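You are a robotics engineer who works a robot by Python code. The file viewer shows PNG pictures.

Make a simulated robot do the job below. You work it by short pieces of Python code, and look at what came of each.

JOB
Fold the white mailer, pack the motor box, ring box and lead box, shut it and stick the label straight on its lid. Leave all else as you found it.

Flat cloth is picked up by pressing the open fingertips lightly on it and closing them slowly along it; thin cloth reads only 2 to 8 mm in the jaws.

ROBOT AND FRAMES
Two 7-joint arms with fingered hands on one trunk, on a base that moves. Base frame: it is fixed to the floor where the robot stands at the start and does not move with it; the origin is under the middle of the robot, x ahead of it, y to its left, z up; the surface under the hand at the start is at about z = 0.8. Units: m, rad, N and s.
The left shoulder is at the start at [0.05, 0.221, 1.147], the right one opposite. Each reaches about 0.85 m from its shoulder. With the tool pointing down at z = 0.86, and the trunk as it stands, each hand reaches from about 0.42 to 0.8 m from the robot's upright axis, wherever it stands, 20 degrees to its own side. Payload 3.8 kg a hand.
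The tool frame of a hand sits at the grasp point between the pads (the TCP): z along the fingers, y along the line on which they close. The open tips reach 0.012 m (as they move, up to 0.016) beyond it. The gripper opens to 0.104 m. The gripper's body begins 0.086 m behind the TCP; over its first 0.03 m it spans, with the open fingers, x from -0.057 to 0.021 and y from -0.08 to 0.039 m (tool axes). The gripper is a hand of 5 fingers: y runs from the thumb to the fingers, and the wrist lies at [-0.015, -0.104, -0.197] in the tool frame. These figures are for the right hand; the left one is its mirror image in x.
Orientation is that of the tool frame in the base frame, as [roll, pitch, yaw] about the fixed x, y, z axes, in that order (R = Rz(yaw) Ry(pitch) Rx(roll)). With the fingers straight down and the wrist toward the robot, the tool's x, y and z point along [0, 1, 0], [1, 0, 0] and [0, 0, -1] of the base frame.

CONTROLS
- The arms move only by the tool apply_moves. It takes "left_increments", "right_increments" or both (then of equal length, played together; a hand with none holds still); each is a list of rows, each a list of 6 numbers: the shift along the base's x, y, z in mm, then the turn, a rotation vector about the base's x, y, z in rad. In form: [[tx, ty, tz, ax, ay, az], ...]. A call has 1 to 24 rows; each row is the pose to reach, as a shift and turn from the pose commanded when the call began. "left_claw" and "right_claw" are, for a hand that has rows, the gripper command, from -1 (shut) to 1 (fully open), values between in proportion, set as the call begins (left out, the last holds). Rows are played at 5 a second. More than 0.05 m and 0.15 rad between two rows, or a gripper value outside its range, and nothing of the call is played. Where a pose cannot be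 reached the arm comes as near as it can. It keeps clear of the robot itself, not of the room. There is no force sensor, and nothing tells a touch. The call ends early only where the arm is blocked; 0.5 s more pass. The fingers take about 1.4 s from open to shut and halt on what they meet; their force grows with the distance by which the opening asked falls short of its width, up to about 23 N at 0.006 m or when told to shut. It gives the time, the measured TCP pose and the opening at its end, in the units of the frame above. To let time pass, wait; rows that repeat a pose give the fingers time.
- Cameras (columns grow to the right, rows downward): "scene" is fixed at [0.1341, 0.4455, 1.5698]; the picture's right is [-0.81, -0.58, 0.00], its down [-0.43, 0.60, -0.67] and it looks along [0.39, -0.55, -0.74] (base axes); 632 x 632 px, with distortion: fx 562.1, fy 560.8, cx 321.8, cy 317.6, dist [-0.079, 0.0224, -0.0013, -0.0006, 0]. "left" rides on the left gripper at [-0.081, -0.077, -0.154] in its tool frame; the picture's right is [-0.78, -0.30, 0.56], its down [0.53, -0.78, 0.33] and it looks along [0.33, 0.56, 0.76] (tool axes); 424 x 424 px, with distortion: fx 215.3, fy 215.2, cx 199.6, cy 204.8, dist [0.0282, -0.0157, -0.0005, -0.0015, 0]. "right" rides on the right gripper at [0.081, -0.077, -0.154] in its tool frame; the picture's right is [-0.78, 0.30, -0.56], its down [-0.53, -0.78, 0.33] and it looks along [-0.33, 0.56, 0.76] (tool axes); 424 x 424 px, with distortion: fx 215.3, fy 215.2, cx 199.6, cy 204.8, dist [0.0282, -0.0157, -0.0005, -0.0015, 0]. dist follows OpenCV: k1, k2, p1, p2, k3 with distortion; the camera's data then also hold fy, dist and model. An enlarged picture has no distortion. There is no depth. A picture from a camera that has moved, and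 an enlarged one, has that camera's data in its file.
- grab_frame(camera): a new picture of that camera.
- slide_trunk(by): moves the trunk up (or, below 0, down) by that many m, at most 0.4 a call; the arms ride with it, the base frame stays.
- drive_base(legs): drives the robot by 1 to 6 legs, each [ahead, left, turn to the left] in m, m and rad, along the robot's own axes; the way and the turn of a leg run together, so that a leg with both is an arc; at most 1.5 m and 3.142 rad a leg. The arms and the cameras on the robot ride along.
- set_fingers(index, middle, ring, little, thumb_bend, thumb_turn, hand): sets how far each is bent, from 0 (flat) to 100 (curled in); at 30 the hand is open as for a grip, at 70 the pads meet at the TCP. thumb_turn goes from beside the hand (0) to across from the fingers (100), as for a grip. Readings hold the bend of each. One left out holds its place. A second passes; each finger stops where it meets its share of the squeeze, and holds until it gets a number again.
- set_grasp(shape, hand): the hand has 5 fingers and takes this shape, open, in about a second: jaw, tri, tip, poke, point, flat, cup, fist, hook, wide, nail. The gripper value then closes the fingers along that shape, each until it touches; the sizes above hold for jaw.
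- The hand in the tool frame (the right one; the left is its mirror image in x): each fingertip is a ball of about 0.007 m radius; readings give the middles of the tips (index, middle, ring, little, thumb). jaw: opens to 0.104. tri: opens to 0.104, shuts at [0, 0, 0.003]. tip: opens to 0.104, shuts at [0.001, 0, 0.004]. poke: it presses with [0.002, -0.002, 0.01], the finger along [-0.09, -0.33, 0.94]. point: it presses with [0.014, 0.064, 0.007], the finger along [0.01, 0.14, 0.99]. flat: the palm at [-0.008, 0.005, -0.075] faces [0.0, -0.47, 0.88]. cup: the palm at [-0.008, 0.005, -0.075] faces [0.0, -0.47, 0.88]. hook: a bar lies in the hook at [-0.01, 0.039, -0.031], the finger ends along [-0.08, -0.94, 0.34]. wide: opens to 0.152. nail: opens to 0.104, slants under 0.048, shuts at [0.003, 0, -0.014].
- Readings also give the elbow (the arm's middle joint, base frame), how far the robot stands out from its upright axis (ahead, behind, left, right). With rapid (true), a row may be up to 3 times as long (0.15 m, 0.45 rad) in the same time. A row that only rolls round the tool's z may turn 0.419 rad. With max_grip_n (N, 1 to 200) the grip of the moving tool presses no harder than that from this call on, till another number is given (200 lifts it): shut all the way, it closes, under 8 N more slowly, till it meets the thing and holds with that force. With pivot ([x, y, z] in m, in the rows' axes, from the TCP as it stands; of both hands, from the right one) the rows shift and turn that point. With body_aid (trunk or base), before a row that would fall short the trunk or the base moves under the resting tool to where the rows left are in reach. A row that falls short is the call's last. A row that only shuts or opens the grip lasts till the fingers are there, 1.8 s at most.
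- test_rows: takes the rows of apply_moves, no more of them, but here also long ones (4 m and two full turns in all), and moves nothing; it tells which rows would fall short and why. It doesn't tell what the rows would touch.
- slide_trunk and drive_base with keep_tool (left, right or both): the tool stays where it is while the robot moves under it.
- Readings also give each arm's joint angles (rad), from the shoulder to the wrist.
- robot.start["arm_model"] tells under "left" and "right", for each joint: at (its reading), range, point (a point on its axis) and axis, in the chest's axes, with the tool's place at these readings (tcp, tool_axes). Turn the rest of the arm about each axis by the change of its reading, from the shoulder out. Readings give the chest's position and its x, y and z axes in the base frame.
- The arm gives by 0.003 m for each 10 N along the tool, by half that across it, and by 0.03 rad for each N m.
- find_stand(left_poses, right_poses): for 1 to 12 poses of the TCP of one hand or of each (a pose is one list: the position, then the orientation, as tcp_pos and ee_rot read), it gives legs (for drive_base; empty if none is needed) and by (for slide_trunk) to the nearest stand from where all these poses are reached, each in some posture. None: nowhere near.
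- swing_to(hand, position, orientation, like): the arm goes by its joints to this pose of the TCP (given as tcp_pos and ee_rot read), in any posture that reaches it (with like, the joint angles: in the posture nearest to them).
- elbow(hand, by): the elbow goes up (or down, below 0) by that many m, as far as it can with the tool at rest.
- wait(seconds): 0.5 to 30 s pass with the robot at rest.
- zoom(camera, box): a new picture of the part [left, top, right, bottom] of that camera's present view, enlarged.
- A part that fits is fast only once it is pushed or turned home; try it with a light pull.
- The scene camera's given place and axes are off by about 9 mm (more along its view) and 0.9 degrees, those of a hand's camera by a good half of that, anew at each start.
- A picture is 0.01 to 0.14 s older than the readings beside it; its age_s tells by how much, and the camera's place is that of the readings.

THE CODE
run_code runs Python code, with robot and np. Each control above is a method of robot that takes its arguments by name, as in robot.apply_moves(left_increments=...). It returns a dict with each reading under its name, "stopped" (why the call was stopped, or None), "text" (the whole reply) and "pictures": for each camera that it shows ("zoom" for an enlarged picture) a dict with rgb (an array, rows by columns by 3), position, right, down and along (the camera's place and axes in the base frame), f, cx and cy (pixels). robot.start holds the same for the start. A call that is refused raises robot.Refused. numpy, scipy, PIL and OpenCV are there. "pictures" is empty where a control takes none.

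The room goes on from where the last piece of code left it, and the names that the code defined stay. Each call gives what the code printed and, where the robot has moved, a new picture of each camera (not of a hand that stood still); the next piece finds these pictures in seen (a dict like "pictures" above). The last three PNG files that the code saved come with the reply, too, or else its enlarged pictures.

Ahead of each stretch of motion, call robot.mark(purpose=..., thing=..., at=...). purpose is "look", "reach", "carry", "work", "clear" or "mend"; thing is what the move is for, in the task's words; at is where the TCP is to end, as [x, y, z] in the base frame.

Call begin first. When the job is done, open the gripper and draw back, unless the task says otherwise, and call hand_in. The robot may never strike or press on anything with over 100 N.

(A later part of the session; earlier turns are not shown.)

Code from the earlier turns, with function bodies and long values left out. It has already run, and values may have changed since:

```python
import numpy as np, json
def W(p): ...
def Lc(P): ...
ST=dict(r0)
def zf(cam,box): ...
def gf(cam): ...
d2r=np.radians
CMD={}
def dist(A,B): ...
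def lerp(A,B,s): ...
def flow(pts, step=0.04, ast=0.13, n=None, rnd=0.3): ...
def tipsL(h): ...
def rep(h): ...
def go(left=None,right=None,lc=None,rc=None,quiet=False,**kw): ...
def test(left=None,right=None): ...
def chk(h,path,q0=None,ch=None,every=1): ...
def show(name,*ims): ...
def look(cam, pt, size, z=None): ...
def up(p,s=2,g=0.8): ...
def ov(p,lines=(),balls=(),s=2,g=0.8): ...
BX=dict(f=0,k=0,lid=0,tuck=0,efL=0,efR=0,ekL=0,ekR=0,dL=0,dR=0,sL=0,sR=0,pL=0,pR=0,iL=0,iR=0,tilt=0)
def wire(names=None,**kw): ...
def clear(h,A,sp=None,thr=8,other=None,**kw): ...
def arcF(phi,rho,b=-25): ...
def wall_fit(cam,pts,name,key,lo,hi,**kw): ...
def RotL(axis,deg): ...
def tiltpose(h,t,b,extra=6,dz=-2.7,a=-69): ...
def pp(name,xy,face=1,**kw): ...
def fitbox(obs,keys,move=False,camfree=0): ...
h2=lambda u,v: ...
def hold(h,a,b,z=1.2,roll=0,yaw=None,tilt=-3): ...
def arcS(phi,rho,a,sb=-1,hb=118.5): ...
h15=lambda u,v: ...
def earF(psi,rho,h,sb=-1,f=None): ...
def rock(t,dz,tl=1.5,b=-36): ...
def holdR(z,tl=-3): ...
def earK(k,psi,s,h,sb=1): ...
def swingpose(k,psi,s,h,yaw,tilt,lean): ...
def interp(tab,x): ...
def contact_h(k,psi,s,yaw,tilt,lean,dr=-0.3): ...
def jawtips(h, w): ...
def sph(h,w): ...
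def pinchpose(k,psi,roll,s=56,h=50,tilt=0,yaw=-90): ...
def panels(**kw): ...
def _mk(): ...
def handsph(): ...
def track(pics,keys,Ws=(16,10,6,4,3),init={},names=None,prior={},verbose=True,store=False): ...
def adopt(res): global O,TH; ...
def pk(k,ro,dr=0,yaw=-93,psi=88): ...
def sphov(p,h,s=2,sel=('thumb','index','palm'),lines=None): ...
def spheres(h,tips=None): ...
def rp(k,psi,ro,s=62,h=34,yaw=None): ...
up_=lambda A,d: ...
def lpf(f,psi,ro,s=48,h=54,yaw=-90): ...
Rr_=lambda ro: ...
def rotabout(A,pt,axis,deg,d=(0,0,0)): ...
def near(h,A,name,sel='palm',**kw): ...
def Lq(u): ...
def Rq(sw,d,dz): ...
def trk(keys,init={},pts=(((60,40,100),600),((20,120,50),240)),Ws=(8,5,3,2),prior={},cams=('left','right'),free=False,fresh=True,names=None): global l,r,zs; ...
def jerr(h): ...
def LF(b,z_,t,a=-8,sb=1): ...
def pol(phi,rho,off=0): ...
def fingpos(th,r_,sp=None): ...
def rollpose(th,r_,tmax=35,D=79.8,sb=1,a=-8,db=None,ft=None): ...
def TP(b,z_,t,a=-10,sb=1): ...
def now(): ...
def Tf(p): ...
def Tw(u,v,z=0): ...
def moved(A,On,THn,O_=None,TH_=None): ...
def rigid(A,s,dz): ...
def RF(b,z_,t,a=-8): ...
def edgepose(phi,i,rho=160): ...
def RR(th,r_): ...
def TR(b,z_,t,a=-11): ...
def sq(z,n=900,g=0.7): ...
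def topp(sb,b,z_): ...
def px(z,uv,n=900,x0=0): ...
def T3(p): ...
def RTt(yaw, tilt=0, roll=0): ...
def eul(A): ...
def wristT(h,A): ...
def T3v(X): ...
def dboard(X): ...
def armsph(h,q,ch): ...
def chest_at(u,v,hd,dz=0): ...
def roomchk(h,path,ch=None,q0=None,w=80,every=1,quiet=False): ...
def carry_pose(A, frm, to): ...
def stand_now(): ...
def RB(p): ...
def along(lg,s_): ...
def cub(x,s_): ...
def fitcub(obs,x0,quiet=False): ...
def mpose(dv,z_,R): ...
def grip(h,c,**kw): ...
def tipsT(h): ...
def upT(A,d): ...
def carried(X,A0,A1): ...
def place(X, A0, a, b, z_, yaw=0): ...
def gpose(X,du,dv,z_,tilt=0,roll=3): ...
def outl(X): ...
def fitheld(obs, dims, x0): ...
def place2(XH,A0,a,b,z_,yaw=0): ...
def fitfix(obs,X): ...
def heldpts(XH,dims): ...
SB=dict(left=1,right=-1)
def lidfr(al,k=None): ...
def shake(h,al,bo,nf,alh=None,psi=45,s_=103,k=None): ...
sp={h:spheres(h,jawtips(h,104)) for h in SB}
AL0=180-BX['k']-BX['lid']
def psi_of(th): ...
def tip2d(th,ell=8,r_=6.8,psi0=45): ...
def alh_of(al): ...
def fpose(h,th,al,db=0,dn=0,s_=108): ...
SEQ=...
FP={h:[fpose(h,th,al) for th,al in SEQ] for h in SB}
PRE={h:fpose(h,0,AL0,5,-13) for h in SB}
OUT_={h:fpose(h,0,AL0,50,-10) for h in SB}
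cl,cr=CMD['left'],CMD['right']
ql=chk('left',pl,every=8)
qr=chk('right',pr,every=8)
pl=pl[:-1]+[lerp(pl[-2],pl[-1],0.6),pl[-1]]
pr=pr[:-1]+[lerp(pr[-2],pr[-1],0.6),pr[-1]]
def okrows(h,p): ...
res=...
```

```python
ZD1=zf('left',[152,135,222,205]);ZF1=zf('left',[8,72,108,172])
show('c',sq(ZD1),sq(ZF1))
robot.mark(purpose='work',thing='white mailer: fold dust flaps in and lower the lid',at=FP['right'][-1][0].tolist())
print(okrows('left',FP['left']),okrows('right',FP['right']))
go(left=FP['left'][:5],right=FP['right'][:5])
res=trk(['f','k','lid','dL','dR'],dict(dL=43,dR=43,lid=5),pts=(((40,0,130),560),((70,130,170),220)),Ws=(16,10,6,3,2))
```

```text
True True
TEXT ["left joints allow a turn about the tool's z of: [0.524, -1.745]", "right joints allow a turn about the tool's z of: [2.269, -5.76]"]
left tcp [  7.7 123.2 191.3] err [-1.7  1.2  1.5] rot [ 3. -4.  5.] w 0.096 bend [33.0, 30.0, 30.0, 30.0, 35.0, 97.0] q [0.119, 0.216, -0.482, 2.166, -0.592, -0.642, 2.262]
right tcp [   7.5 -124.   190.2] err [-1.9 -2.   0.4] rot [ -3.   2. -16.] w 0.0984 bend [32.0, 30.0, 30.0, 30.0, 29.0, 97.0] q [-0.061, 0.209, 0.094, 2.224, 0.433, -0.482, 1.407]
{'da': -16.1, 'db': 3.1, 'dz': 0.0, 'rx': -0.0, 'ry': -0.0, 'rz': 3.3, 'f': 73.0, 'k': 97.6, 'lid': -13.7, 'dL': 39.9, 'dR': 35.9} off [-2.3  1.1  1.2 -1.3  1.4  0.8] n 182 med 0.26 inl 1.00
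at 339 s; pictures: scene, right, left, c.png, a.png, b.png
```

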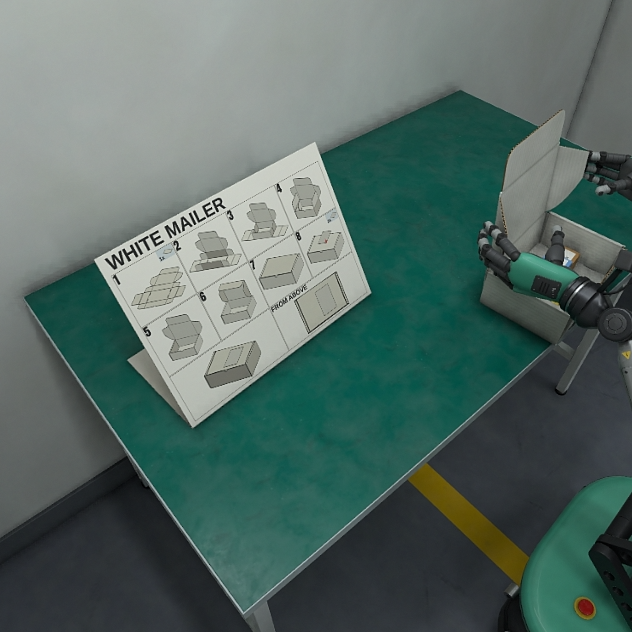

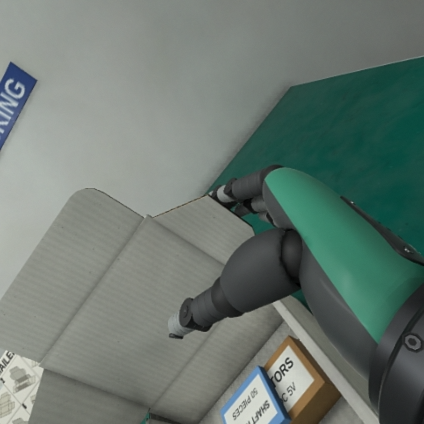

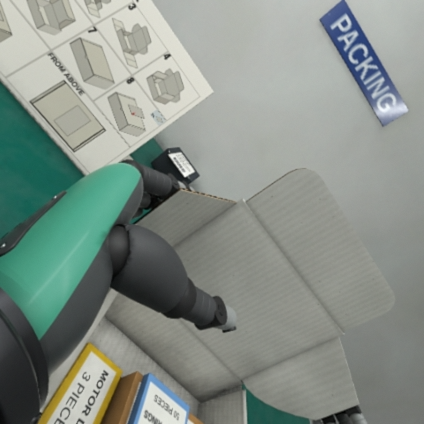

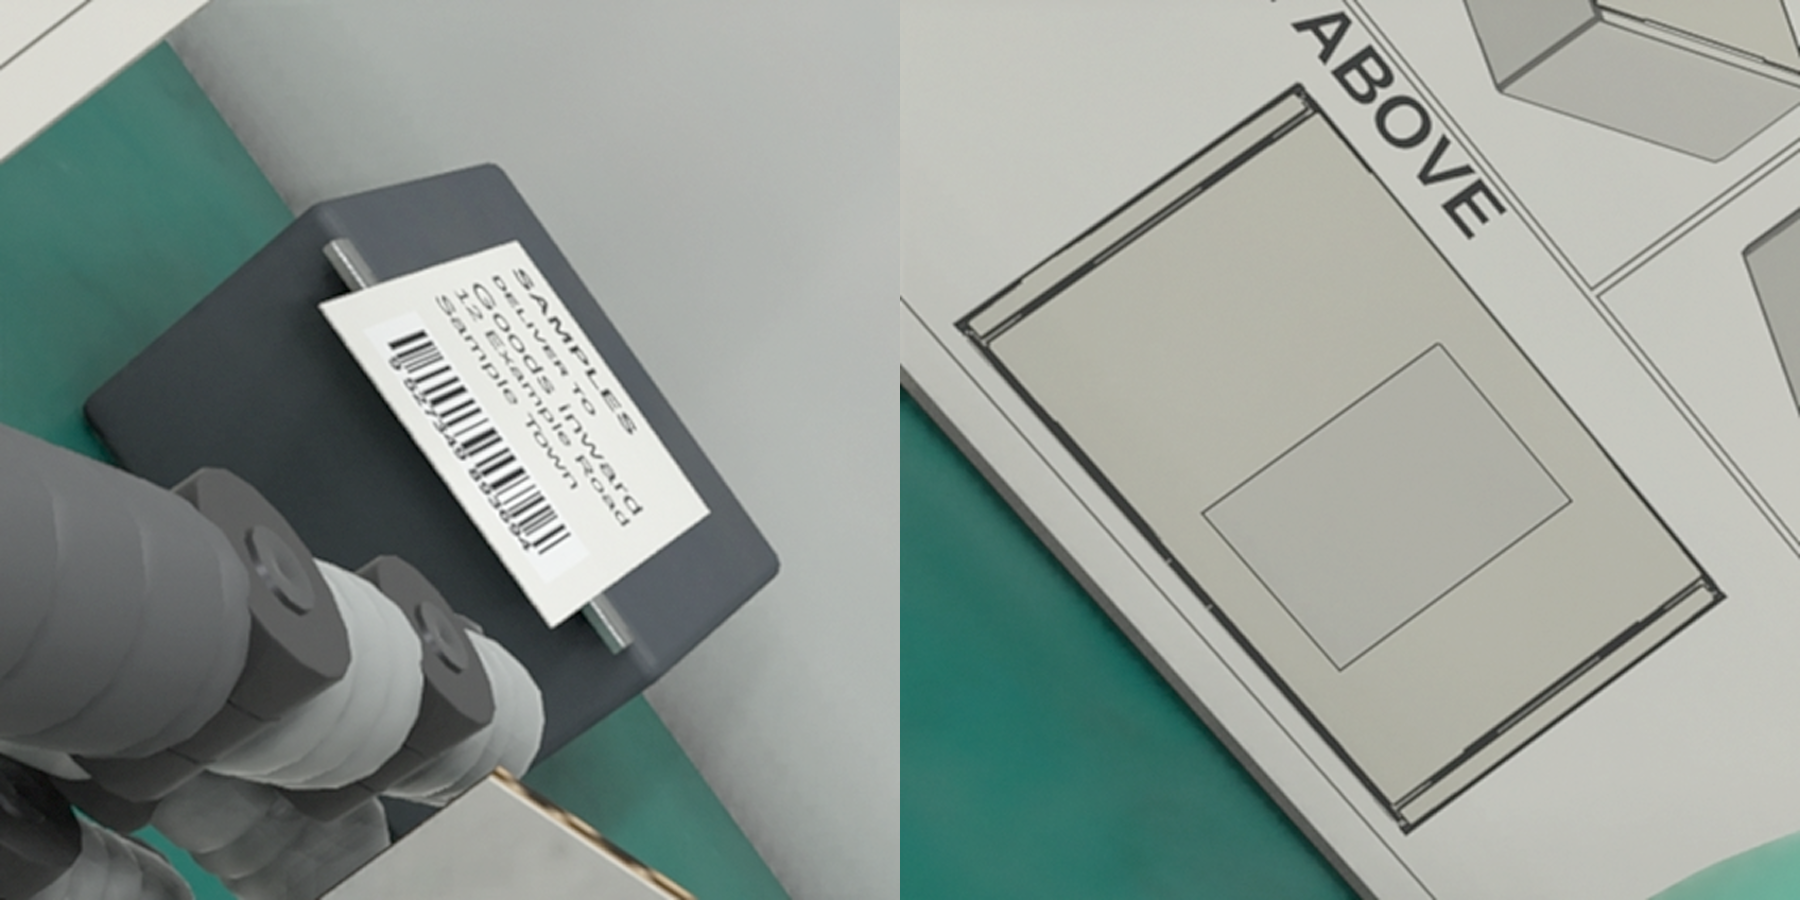

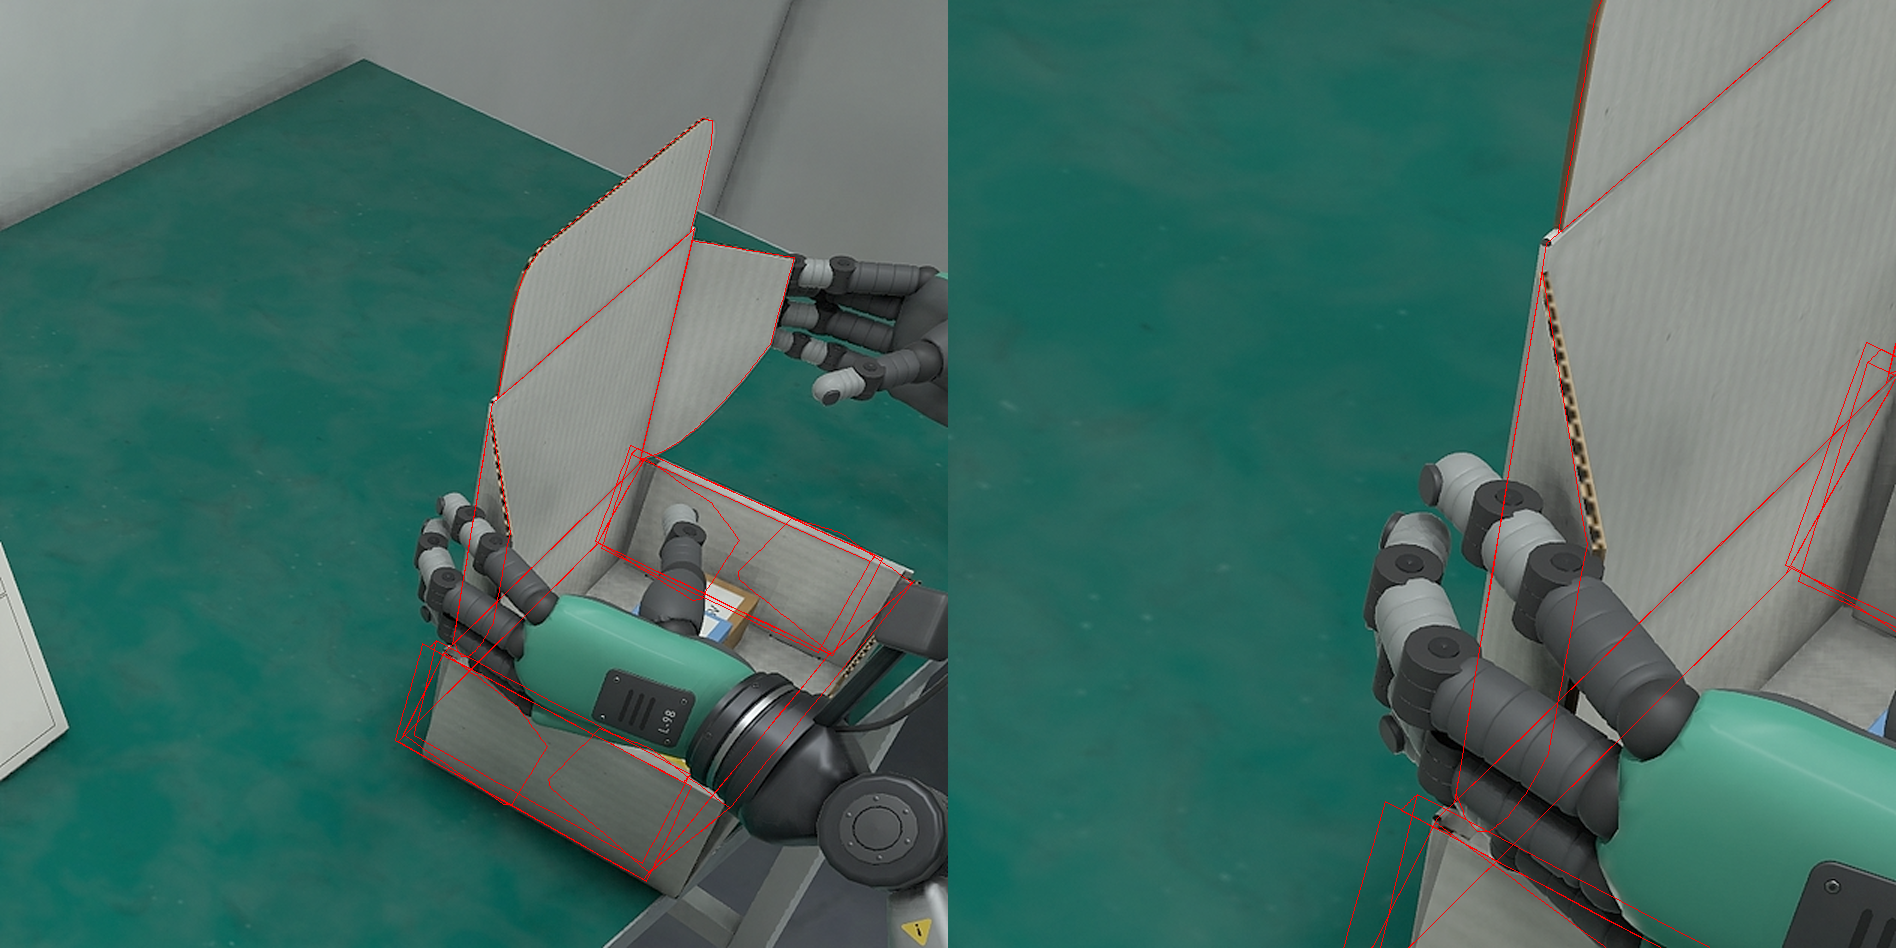

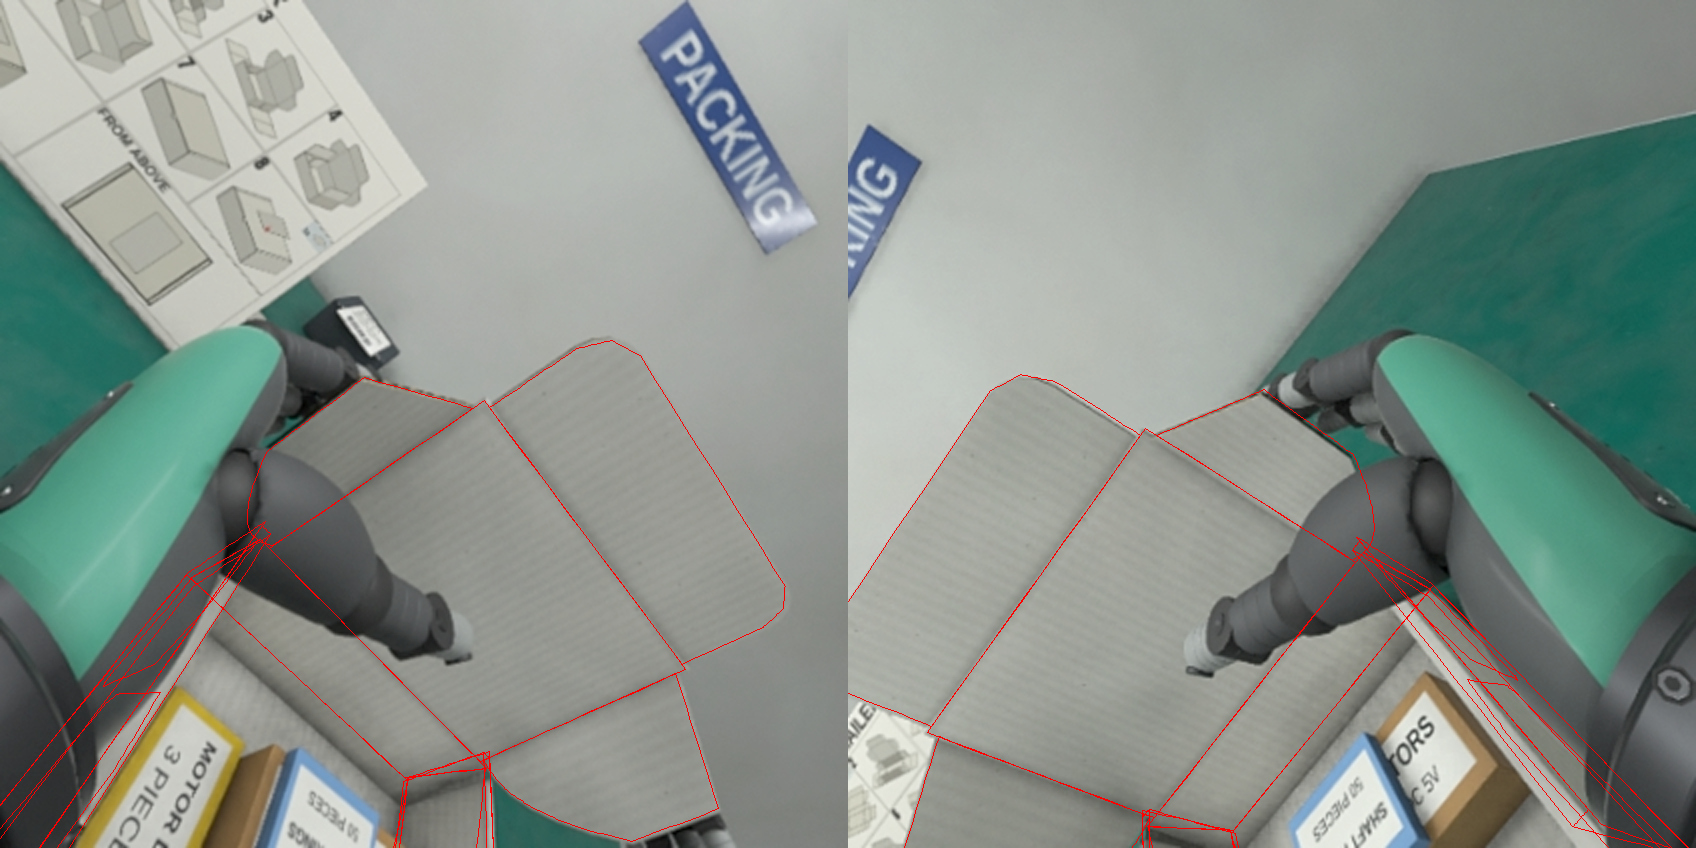

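```python
res=trk(['f','k','lid','dL','dR'],dict(da=-34.5,db=2.5,rz=3.3,dL=40,dR=36,lid=0,k=84,f=84.4),pts=(((0,0,130),560),((40,130,100),260)),Ws=(8,5,3,2),prior=dict(f=2,k=2))
rep('left');rep('right');print(tipsL('left').round(1));print(tipsL('right').round(1))
sphz=look('scene',[40,165,185],110);show('c',sq(sphz),sq(look('right',[45,-165,180],110)))
```

```text
{'da': -33.6, 'db': 2.5, 'dz': 0.0, 'rx': 0.0, 'ry': -0.0, 'rz': 3.2, 'f': 84.4, 'k': 84.5, 'lid': 0.2, 'dL': 36.3, 'dR': 29.6} off [-1.   1.1  1.3  1.2  0.7  1.1] n 226 med 0.25 inl 1.00
left tcp [  7.7 123.2 191.3] err [-1.7  1.2  1.5] rot [ 3. -4.  5.] w 0.096 bend [33.0, 30.0, 30.0, 30.0, 35.0, 97.0] q [0.119, 0.216, -0.482, 2.166, -0.592, -0.642, 2.262]
right tcp [   7.5 -124.   190.2] err [-1.9 -2.   0.4] rot [ -3.   2. -16.] w 0.0984 bend [32.0, 30.0, 30.0, 30.0, 29.0, 97.0] q [-0.061, 0.209, 0.094, 2.224, 0.433, -0.482, 1.407]
[[ 50.3 158.7 197.8]
 [ 52.3 161.6 179.9]
 [ 50.4 165.8 164.6]
 [ 34.7 176.6 148.4]
 [-34.   81.2 191.8]]
[[  50.3 -160.8  197.4]
 [  51.  -162.8  178.7]
 [  48.3 -165.1  162.5]
 [  33.2 -177.2  146.4]
 [ -33.1  -81.   190.7]]
at 339 s; pictures: a.png, b.png, c.png
```

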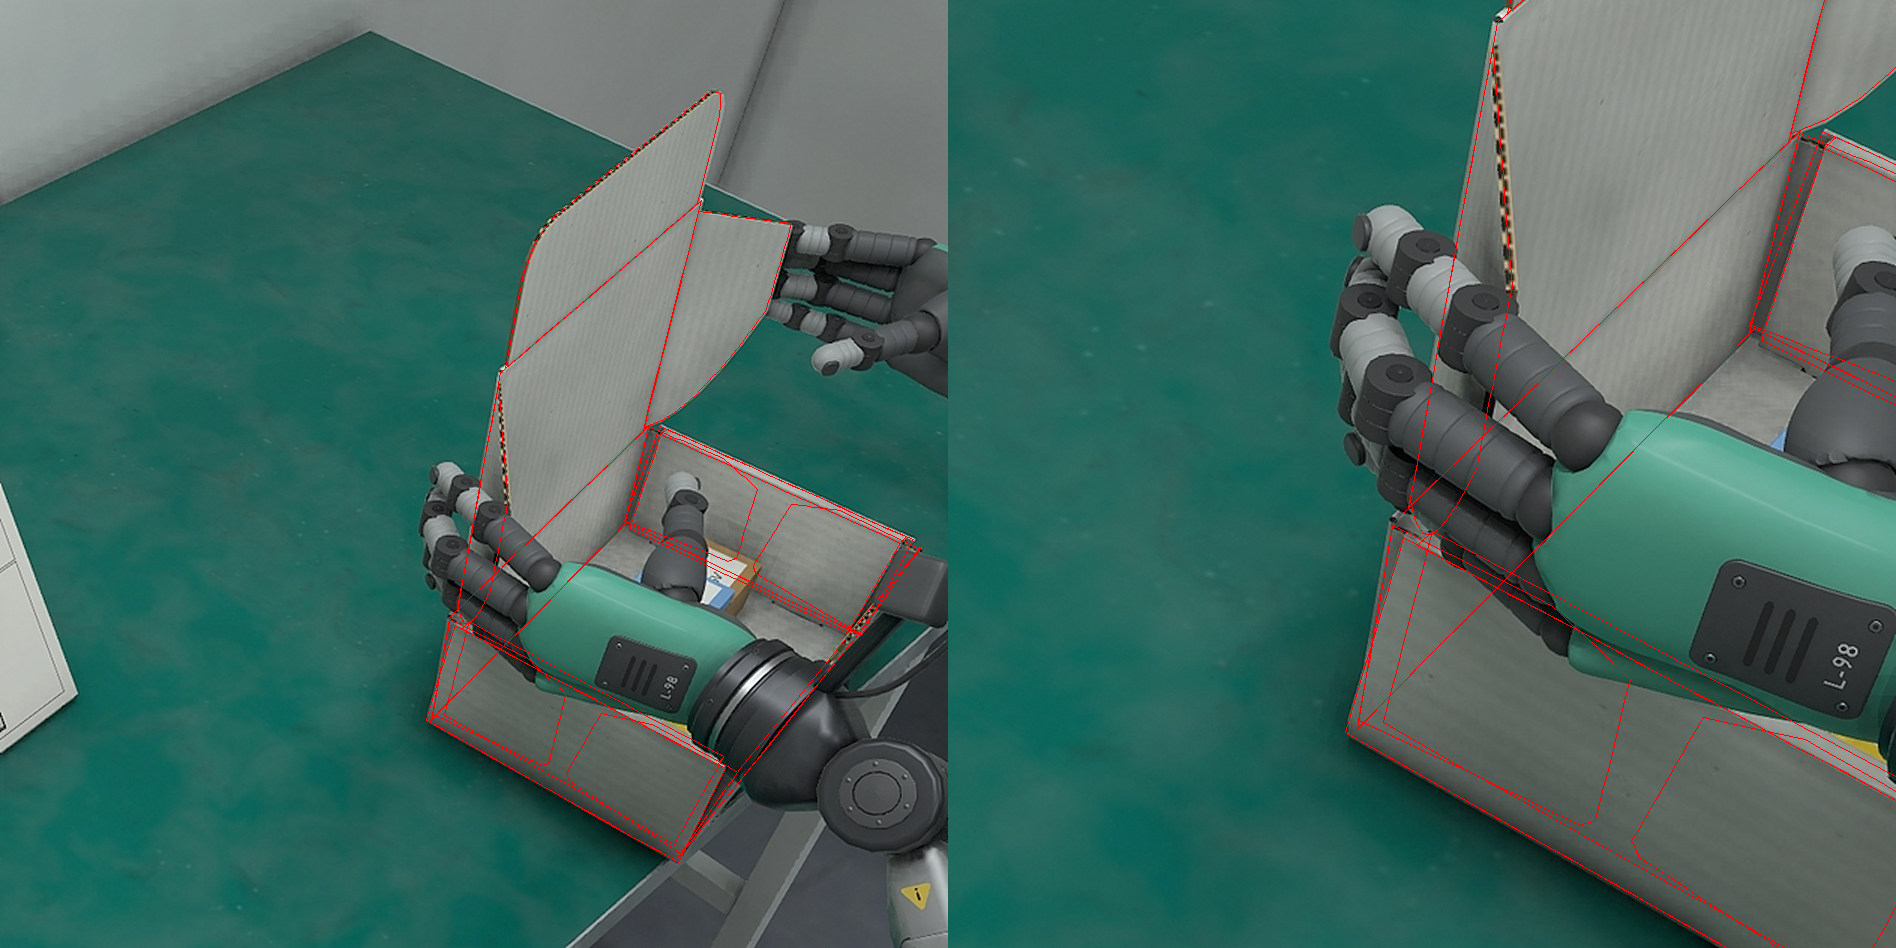

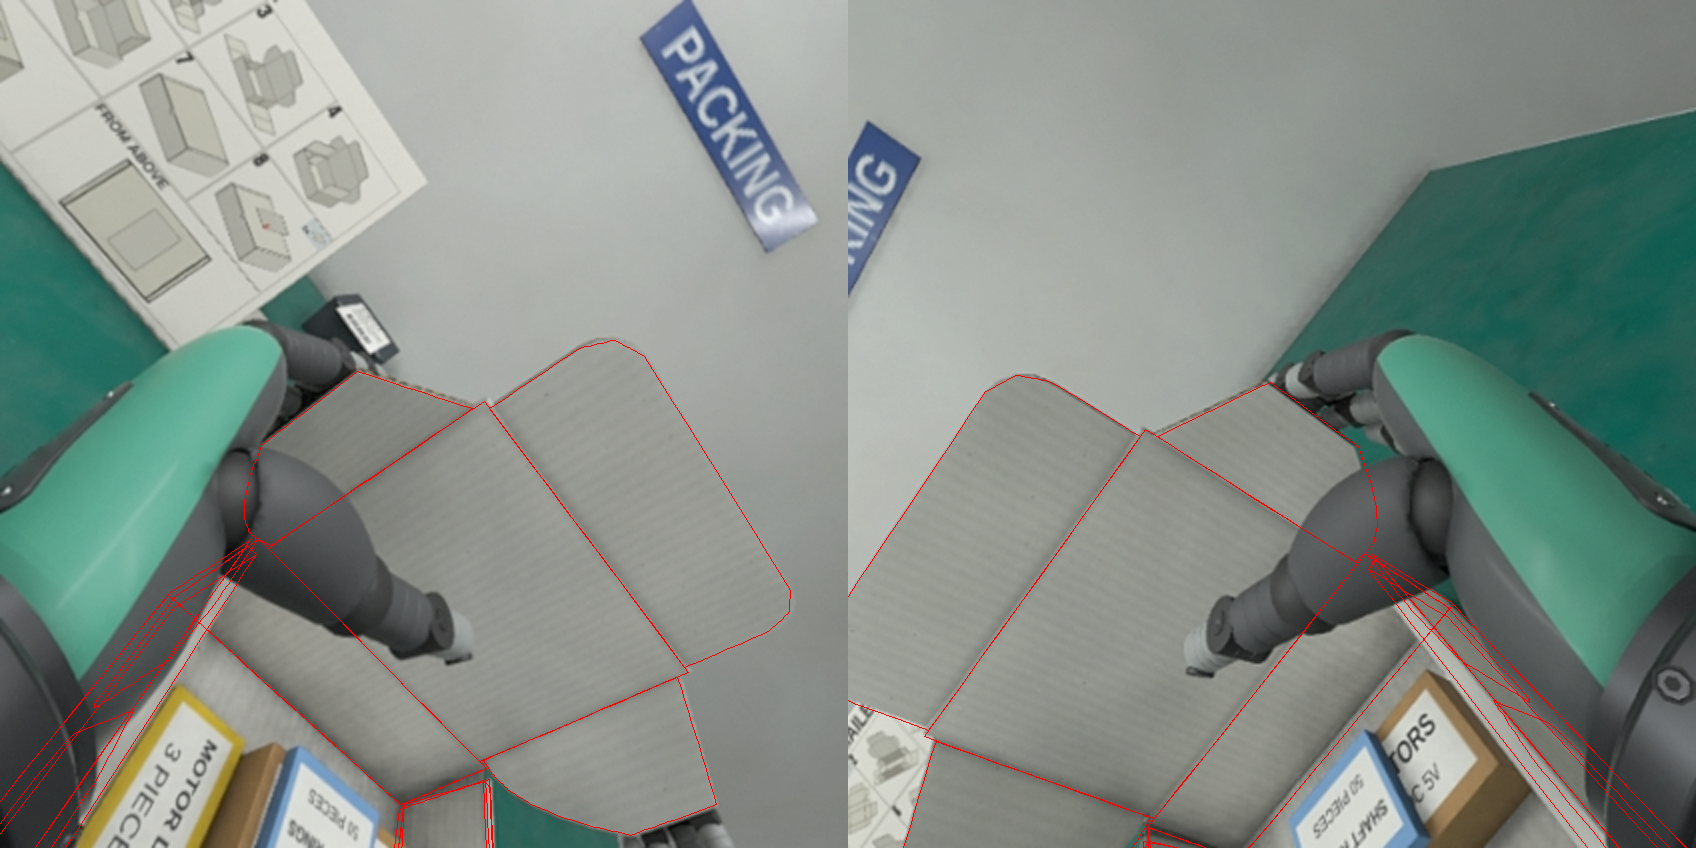

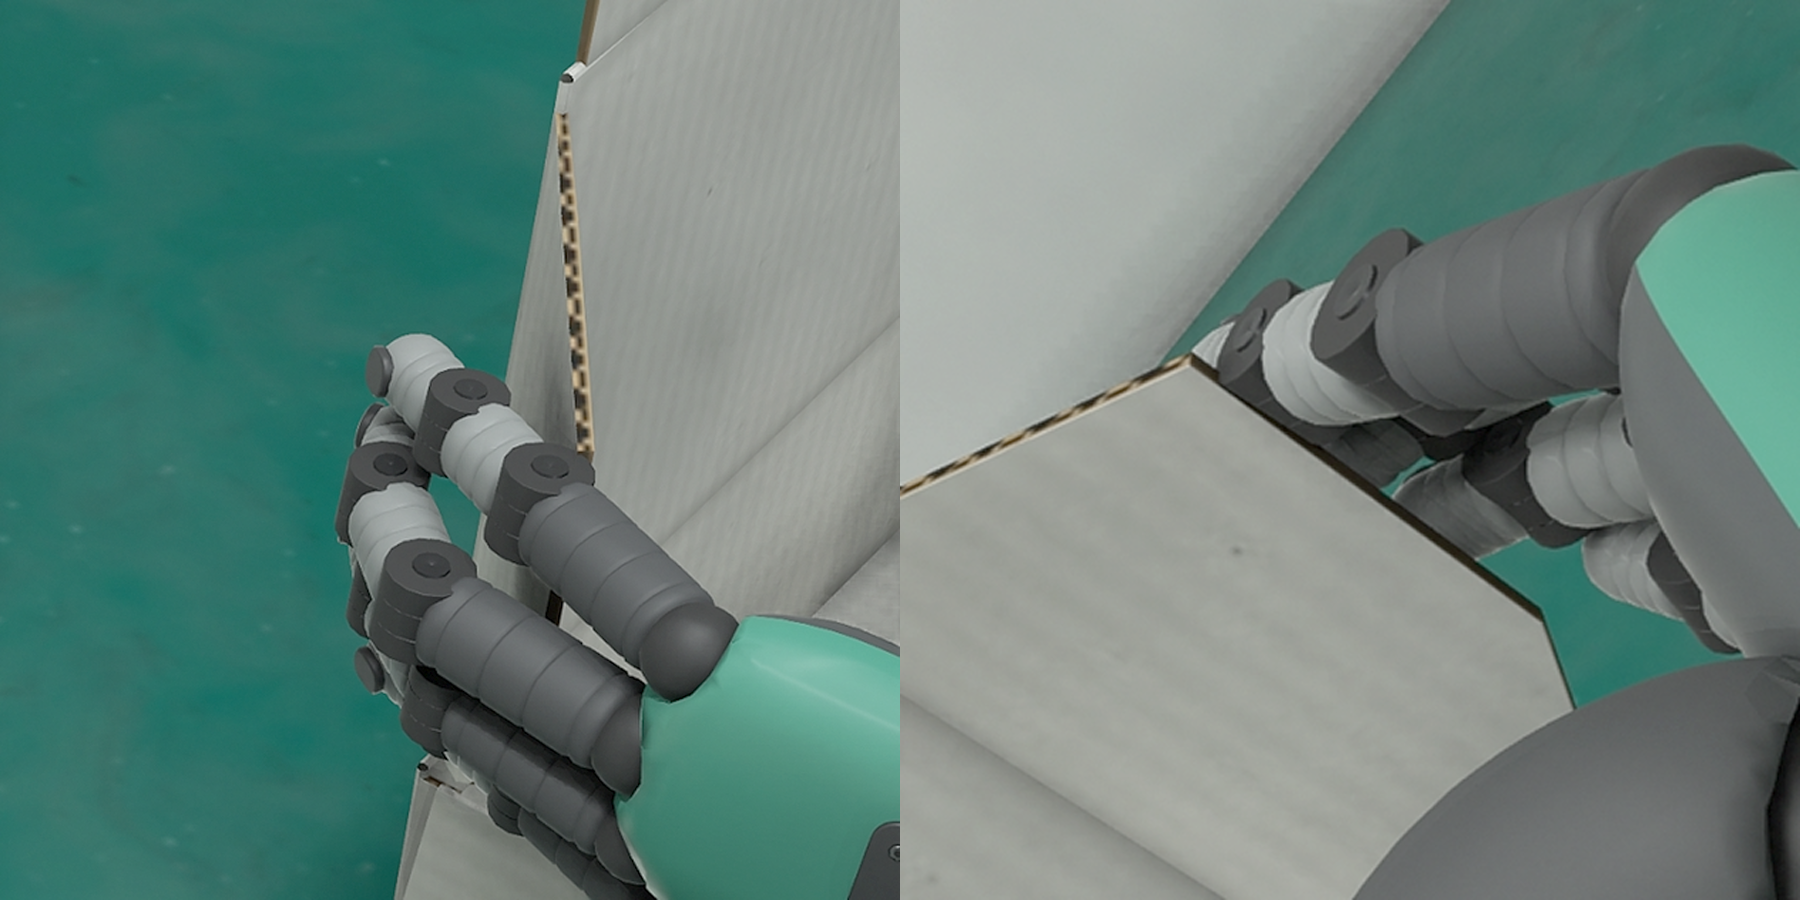

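```python
import inspect
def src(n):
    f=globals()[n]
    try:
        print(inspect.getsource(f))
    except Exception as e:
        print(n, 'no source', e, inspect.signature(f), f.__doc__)
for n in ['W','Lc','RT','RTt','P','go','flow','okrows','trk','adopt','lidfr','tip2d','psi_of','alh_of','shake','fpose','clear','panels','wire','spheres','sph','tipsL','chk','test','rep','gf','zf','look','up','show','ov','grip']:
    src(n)
print(res if not isinstance(res,dict) else {k:res[k] for k in res})
print(BX)
print(SEQ, AL0)
```

```text
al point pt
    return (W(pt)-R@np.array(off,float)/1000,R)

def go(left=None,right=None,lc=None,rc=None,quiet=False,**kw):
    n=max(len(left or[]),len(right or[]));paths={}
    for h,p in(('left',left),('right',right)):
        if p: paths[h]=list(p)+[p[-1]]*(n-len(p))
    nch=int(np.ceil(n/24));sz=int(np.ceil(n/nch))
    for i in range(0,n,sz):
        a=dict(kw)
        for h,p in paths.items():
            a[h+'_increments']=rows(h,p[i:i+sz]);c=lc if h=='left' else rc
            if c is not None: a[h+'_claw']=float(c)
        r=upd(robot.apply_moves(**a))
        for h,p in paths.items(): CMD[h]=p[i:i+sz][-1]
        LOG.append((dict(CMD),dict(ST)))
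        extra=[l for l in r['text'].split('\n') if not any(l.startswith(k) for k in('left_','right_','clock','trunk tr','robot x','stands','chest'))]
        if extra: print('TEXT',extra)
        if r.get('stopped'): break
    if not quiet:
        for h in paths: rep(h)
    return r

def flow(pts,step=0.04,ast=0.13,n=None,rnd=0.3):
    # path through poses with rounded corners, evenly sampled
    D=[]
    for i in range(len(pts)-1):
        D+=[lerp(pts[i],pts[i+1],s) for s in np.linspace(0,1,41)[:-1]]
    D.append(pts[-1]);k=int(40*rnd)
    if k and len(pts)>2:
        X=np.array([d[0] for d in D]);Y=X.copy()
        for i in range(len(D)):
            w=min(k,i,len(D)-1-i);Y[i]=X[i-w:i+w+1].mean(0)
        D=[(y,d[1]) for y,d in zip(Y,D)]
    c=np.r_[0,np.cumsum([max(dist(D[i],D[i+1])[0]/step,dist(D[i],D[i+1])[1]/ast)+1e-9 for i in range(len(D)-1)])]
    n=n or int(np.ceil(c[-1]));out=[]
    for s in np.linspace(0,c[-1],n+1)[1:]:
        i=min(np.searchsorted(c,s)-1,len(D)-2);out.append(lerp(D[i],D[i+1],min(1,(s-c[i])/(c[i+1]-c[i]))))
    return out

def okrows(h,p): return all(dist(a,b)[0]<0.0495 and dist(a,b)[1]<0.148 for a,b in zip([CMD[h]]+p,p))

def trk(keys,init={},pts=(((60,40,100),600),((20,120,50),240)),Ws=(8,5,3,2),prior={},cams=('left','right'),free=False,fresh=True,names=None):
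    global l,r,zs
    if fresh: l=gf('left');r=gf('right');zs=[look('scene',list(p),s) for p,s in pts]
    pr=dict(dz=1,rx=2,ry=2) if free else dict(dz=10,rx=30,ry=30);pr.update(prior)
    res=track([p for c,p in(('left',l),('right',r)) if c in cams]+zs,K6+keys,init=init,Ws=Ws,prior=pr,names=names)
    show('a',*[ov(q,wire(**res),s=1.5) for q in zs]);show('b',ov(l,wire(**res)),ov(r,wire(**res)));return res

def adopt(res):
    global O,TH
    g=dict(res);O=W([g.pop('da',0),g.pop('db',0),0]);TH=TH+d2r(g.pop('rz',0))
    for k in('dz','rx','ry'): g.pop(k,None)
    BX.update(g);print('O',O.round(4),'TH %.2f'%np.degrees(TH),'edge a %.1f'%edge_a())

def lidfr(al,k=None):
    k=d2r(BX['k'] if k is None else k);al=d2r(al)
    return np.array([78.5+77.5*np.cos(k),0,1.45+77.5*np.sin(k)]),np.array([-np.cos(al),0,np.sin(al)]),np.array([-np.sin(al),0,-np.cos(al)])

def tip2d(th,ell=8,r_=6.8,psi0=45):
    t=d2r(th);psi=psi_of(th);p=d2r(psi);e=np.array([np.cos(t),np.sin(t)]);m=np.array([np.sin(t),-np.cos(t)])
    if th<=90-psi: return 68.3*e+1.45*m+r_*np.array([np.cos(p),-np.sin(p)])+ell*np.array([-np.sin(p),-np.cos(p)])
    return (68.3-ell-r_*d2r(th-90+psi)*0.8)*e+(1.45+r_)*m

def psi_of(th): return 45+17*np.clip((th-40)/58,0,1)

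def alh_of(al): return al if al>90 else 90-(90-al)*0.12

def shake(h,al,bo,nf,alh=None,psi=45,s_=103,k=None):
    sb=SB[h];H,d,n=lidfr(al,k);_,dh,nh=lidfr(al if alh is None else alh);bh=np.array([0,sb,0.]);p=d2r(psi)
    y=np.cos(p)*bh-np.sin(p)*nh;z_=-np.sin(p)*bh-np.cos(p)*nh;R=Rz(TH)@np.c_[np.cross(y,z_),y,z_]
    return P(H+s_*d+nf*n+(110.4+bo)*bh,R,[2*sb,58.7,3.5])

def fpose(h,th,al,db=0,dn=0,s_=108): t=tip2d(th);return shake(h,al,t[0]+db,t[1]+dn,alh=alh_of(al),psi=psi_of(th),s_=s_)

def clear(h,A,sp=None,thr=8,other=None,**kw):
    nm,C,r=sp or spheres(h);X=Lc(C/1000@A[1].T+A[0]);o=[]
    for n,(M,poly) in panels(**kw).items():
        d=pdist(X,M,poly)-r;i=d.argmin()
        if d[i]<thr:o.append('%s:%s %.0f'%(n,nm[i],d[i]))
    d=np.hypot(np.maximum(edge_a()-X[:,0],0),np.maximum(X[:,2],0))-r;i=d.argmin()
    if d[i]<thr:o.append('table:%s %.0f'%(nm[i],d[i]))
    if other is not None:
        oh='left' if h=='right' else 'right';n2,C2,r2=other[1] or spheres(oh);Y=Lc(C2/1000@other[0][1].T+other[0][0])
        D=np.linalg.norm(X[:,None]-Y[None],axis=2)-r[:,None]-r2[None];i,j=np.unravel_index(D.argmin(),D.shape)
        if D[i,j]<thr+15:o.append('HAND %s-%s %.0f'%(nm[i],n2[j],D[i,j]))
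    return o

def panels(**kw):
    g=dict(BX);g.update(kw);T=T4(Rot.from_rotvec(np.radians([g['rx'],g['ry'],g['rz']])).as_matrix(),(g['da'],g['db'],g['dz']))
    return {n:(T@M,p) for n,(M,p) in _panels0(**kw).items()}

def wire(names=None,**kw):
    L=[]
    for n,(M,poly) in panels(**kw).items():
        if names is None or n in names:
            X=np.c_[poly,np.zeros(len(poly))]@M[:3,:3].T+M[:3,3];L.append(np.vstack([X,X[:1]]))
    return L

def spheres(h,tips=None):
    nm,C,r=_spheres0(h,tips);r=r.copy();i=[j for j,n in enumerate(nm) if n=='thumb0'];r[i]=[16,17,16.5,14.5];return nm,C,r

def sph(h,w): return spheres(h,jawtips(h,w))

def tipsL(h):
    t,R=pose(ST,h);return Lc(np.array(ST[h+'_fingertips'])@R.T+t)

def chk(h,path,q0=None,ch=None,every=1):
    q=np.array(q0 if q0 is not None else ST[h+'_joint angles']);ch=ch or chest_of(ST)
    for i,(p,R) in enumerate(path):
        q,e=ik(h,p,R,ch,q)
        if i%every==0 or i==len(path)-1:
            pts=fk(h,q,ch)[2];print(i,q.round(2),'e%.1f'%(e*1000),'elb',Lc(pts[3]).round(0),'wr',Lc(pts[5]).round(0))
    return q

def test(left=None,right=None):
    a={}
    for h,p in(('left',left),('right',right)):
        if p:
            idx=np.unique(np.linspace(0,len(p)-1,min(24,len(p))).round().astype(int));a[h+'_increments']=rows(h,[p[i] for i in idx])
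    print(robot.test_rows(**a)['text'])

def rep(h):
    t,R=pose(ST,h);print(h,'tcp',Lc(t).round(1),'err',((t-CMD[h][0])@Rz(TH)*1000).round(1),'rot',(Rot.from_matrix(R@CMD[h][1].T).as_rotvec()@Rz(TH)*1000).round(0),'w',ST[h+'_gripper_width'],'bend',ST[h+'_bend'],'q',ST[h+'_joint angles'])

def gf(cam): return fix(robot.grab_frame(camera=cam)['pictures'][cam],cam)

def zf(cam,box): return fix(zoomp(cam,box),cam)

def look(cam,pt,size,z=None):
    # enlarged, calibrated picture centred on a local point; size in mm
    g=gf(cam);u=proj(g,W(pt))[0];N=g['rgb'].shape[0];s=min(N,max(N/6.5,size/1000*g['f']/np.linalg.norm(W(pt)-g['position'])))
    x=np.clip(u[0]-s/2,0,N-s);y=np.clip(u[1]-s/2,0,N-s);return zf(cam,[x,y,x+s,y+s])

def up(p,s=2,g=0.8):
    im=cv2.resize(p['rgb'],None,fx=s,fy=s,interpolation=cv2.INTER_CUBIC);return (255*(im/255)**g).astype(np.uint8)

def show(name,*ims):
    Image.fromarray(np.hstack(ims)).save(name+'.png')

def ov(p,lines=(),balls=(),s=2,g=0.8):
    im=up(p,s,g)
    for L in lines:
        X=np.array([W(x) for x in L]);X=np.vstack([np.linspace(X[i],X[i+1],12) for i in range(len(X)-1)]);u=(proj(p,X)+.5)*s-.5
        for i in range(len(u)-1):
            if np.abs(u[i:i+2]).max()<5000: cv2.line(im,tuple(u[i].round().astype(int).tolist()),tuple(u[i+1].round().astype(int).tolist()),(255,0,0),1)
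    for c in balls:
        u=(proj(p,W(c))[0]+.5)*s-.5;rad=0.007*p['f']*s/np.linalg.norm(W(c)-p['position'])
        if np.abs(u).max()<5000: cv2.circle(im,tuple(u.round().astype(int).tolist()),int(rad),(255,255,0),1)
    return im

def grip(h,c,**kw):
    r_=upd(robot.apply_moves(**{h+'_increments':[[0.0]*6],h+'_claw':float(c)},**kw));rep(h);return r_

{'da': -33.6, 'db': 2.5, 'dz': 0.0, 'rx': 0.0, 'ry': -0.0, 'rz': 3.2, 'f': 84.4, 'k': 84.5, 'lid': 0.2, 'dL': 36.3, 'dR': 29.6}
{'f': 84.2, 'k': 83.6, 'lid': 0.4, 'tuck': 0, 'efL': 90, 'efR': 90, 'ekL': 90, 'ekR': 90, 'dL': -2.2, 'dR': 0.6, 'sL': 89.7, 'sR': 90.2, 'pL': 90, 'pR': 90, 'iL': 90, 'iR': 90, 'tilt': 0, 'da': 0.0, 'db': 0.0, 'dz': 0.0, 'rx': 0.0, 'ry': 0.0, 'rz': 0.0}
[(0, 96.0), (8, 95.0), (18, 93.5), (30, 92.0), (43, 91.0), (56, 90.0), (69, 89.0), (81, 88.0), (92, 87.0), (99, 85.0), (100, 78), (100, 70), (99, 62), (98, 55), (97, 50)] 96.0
at 339 s; pictures: none, as the robot has not moved
```

```python
adopt(res)
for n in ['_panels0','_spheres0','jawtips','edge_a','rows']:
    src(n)
print(tipsL('left').round(0));print(tipsL('right').round(0))
for h in('left','right'): rep(h)
g=gf('scene');l=gf('left');r=gf('right')
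z=look('scene',[40,0,110],620)
show('a',up(g,1.5),ov(z,wire(),s=1.5));show('b',ov(l,wire()),ov(r,wire()))
```

```text
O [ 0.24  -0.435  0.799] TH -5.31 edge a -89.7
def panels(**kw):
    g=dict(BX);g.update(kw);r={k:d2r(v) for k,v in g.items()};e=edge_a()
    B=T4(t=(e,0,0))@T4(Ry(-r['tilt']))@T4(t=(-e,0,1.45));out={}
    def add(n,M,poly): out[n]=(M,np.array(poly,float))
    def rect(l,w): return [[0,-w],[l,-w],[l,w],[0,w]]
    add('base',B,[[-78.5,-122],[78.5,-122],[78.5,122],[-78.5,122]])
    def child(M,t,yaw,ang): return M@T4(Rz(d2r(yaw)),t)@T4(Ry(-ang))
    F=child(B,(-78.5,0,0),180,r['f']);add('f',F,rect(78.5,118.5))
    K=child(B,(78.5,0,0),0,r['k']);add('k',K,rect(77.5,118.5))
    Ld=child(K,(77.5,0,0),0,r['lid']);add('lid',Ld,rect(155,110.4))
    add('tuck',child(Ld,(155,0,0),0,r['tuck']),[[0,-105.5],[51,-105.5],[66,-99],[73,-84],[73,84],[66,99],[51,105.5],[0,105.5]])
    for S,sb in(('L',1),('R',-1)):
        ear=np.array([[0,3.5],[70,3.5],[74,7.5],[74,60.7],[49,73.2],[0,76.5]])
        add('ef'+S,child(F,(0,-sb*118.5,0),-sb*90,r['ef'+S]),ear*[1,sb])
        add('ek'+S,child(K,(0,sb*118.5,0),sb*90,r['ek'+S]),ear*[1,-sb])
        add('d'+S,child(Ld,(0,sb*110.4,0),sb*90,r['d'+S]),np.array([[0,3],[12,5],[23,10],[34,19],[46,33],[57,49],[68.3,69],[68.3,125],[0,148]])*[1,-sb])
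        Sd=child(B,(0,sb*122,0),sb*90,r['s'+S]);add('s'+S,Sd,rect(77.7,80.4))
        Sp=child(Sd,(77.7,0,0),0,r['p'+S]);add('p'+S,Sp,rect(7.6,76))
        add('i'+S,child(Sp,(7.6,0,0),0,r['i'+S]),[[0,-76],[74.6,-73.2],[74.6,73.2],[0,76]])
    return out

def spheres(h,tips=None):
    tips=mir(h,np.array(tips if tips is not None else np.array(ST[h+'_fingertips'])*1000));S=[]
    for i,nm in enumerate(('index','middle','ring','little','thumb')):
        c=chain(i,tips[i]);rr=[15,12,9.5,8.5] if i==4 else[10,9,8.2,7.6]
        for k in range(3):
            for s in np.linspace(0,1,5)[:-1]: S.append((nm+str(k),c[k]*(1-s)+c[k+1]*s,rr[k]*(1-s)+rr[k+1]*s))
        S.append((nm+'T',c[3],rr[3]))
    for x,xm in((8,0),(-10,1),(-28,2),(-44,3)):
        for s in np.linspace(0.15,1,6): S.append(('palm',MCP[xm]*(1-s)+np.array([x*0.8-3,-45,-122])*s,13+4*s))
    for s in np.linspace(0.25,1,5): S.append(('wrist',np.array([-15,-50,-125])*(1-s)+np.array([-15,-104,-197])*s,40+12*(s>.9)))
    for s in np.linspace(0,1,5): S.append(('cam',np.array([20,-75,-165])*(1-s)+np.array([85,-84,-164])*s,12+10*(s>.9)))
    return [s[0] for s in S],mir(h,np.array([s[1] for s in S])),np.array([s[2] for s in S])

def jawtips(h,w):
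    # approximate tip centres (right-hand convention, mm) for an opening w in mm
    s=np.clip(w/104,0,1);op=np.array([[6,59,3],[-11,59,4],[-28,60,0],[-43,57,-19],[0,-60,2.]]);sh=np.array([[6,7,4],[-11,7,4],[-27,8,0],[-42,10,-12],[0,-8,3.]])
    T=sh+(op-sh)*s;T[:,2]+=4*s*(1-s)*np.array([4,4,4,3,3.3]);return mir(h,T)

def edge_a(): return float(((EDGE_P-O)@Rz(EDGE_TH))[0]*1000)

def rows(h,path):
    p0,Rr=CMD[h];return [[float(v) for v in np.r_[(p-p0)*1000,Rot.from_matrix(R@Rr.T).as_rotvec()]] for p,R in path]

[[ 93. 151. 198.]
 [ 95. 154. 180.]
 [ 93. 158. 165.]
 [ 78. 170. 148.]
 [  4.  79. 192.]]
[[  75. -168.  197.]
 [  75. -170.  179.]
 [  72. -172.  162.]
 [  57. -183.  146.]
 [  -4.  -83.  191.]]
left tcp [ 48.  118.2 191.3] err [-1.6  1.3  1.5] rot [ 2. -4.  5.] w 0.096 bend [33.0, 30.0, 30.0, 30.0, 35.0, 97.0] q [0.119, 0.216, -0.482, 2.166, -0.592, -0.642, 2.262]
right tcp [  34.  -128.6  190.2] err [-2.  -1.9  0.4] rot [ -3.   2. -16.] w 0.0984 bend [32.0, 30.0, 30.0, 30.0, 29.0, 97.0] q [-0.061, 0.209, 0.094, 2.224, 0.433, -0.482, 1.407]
at 339 s; pictures: a.png, b.png
```

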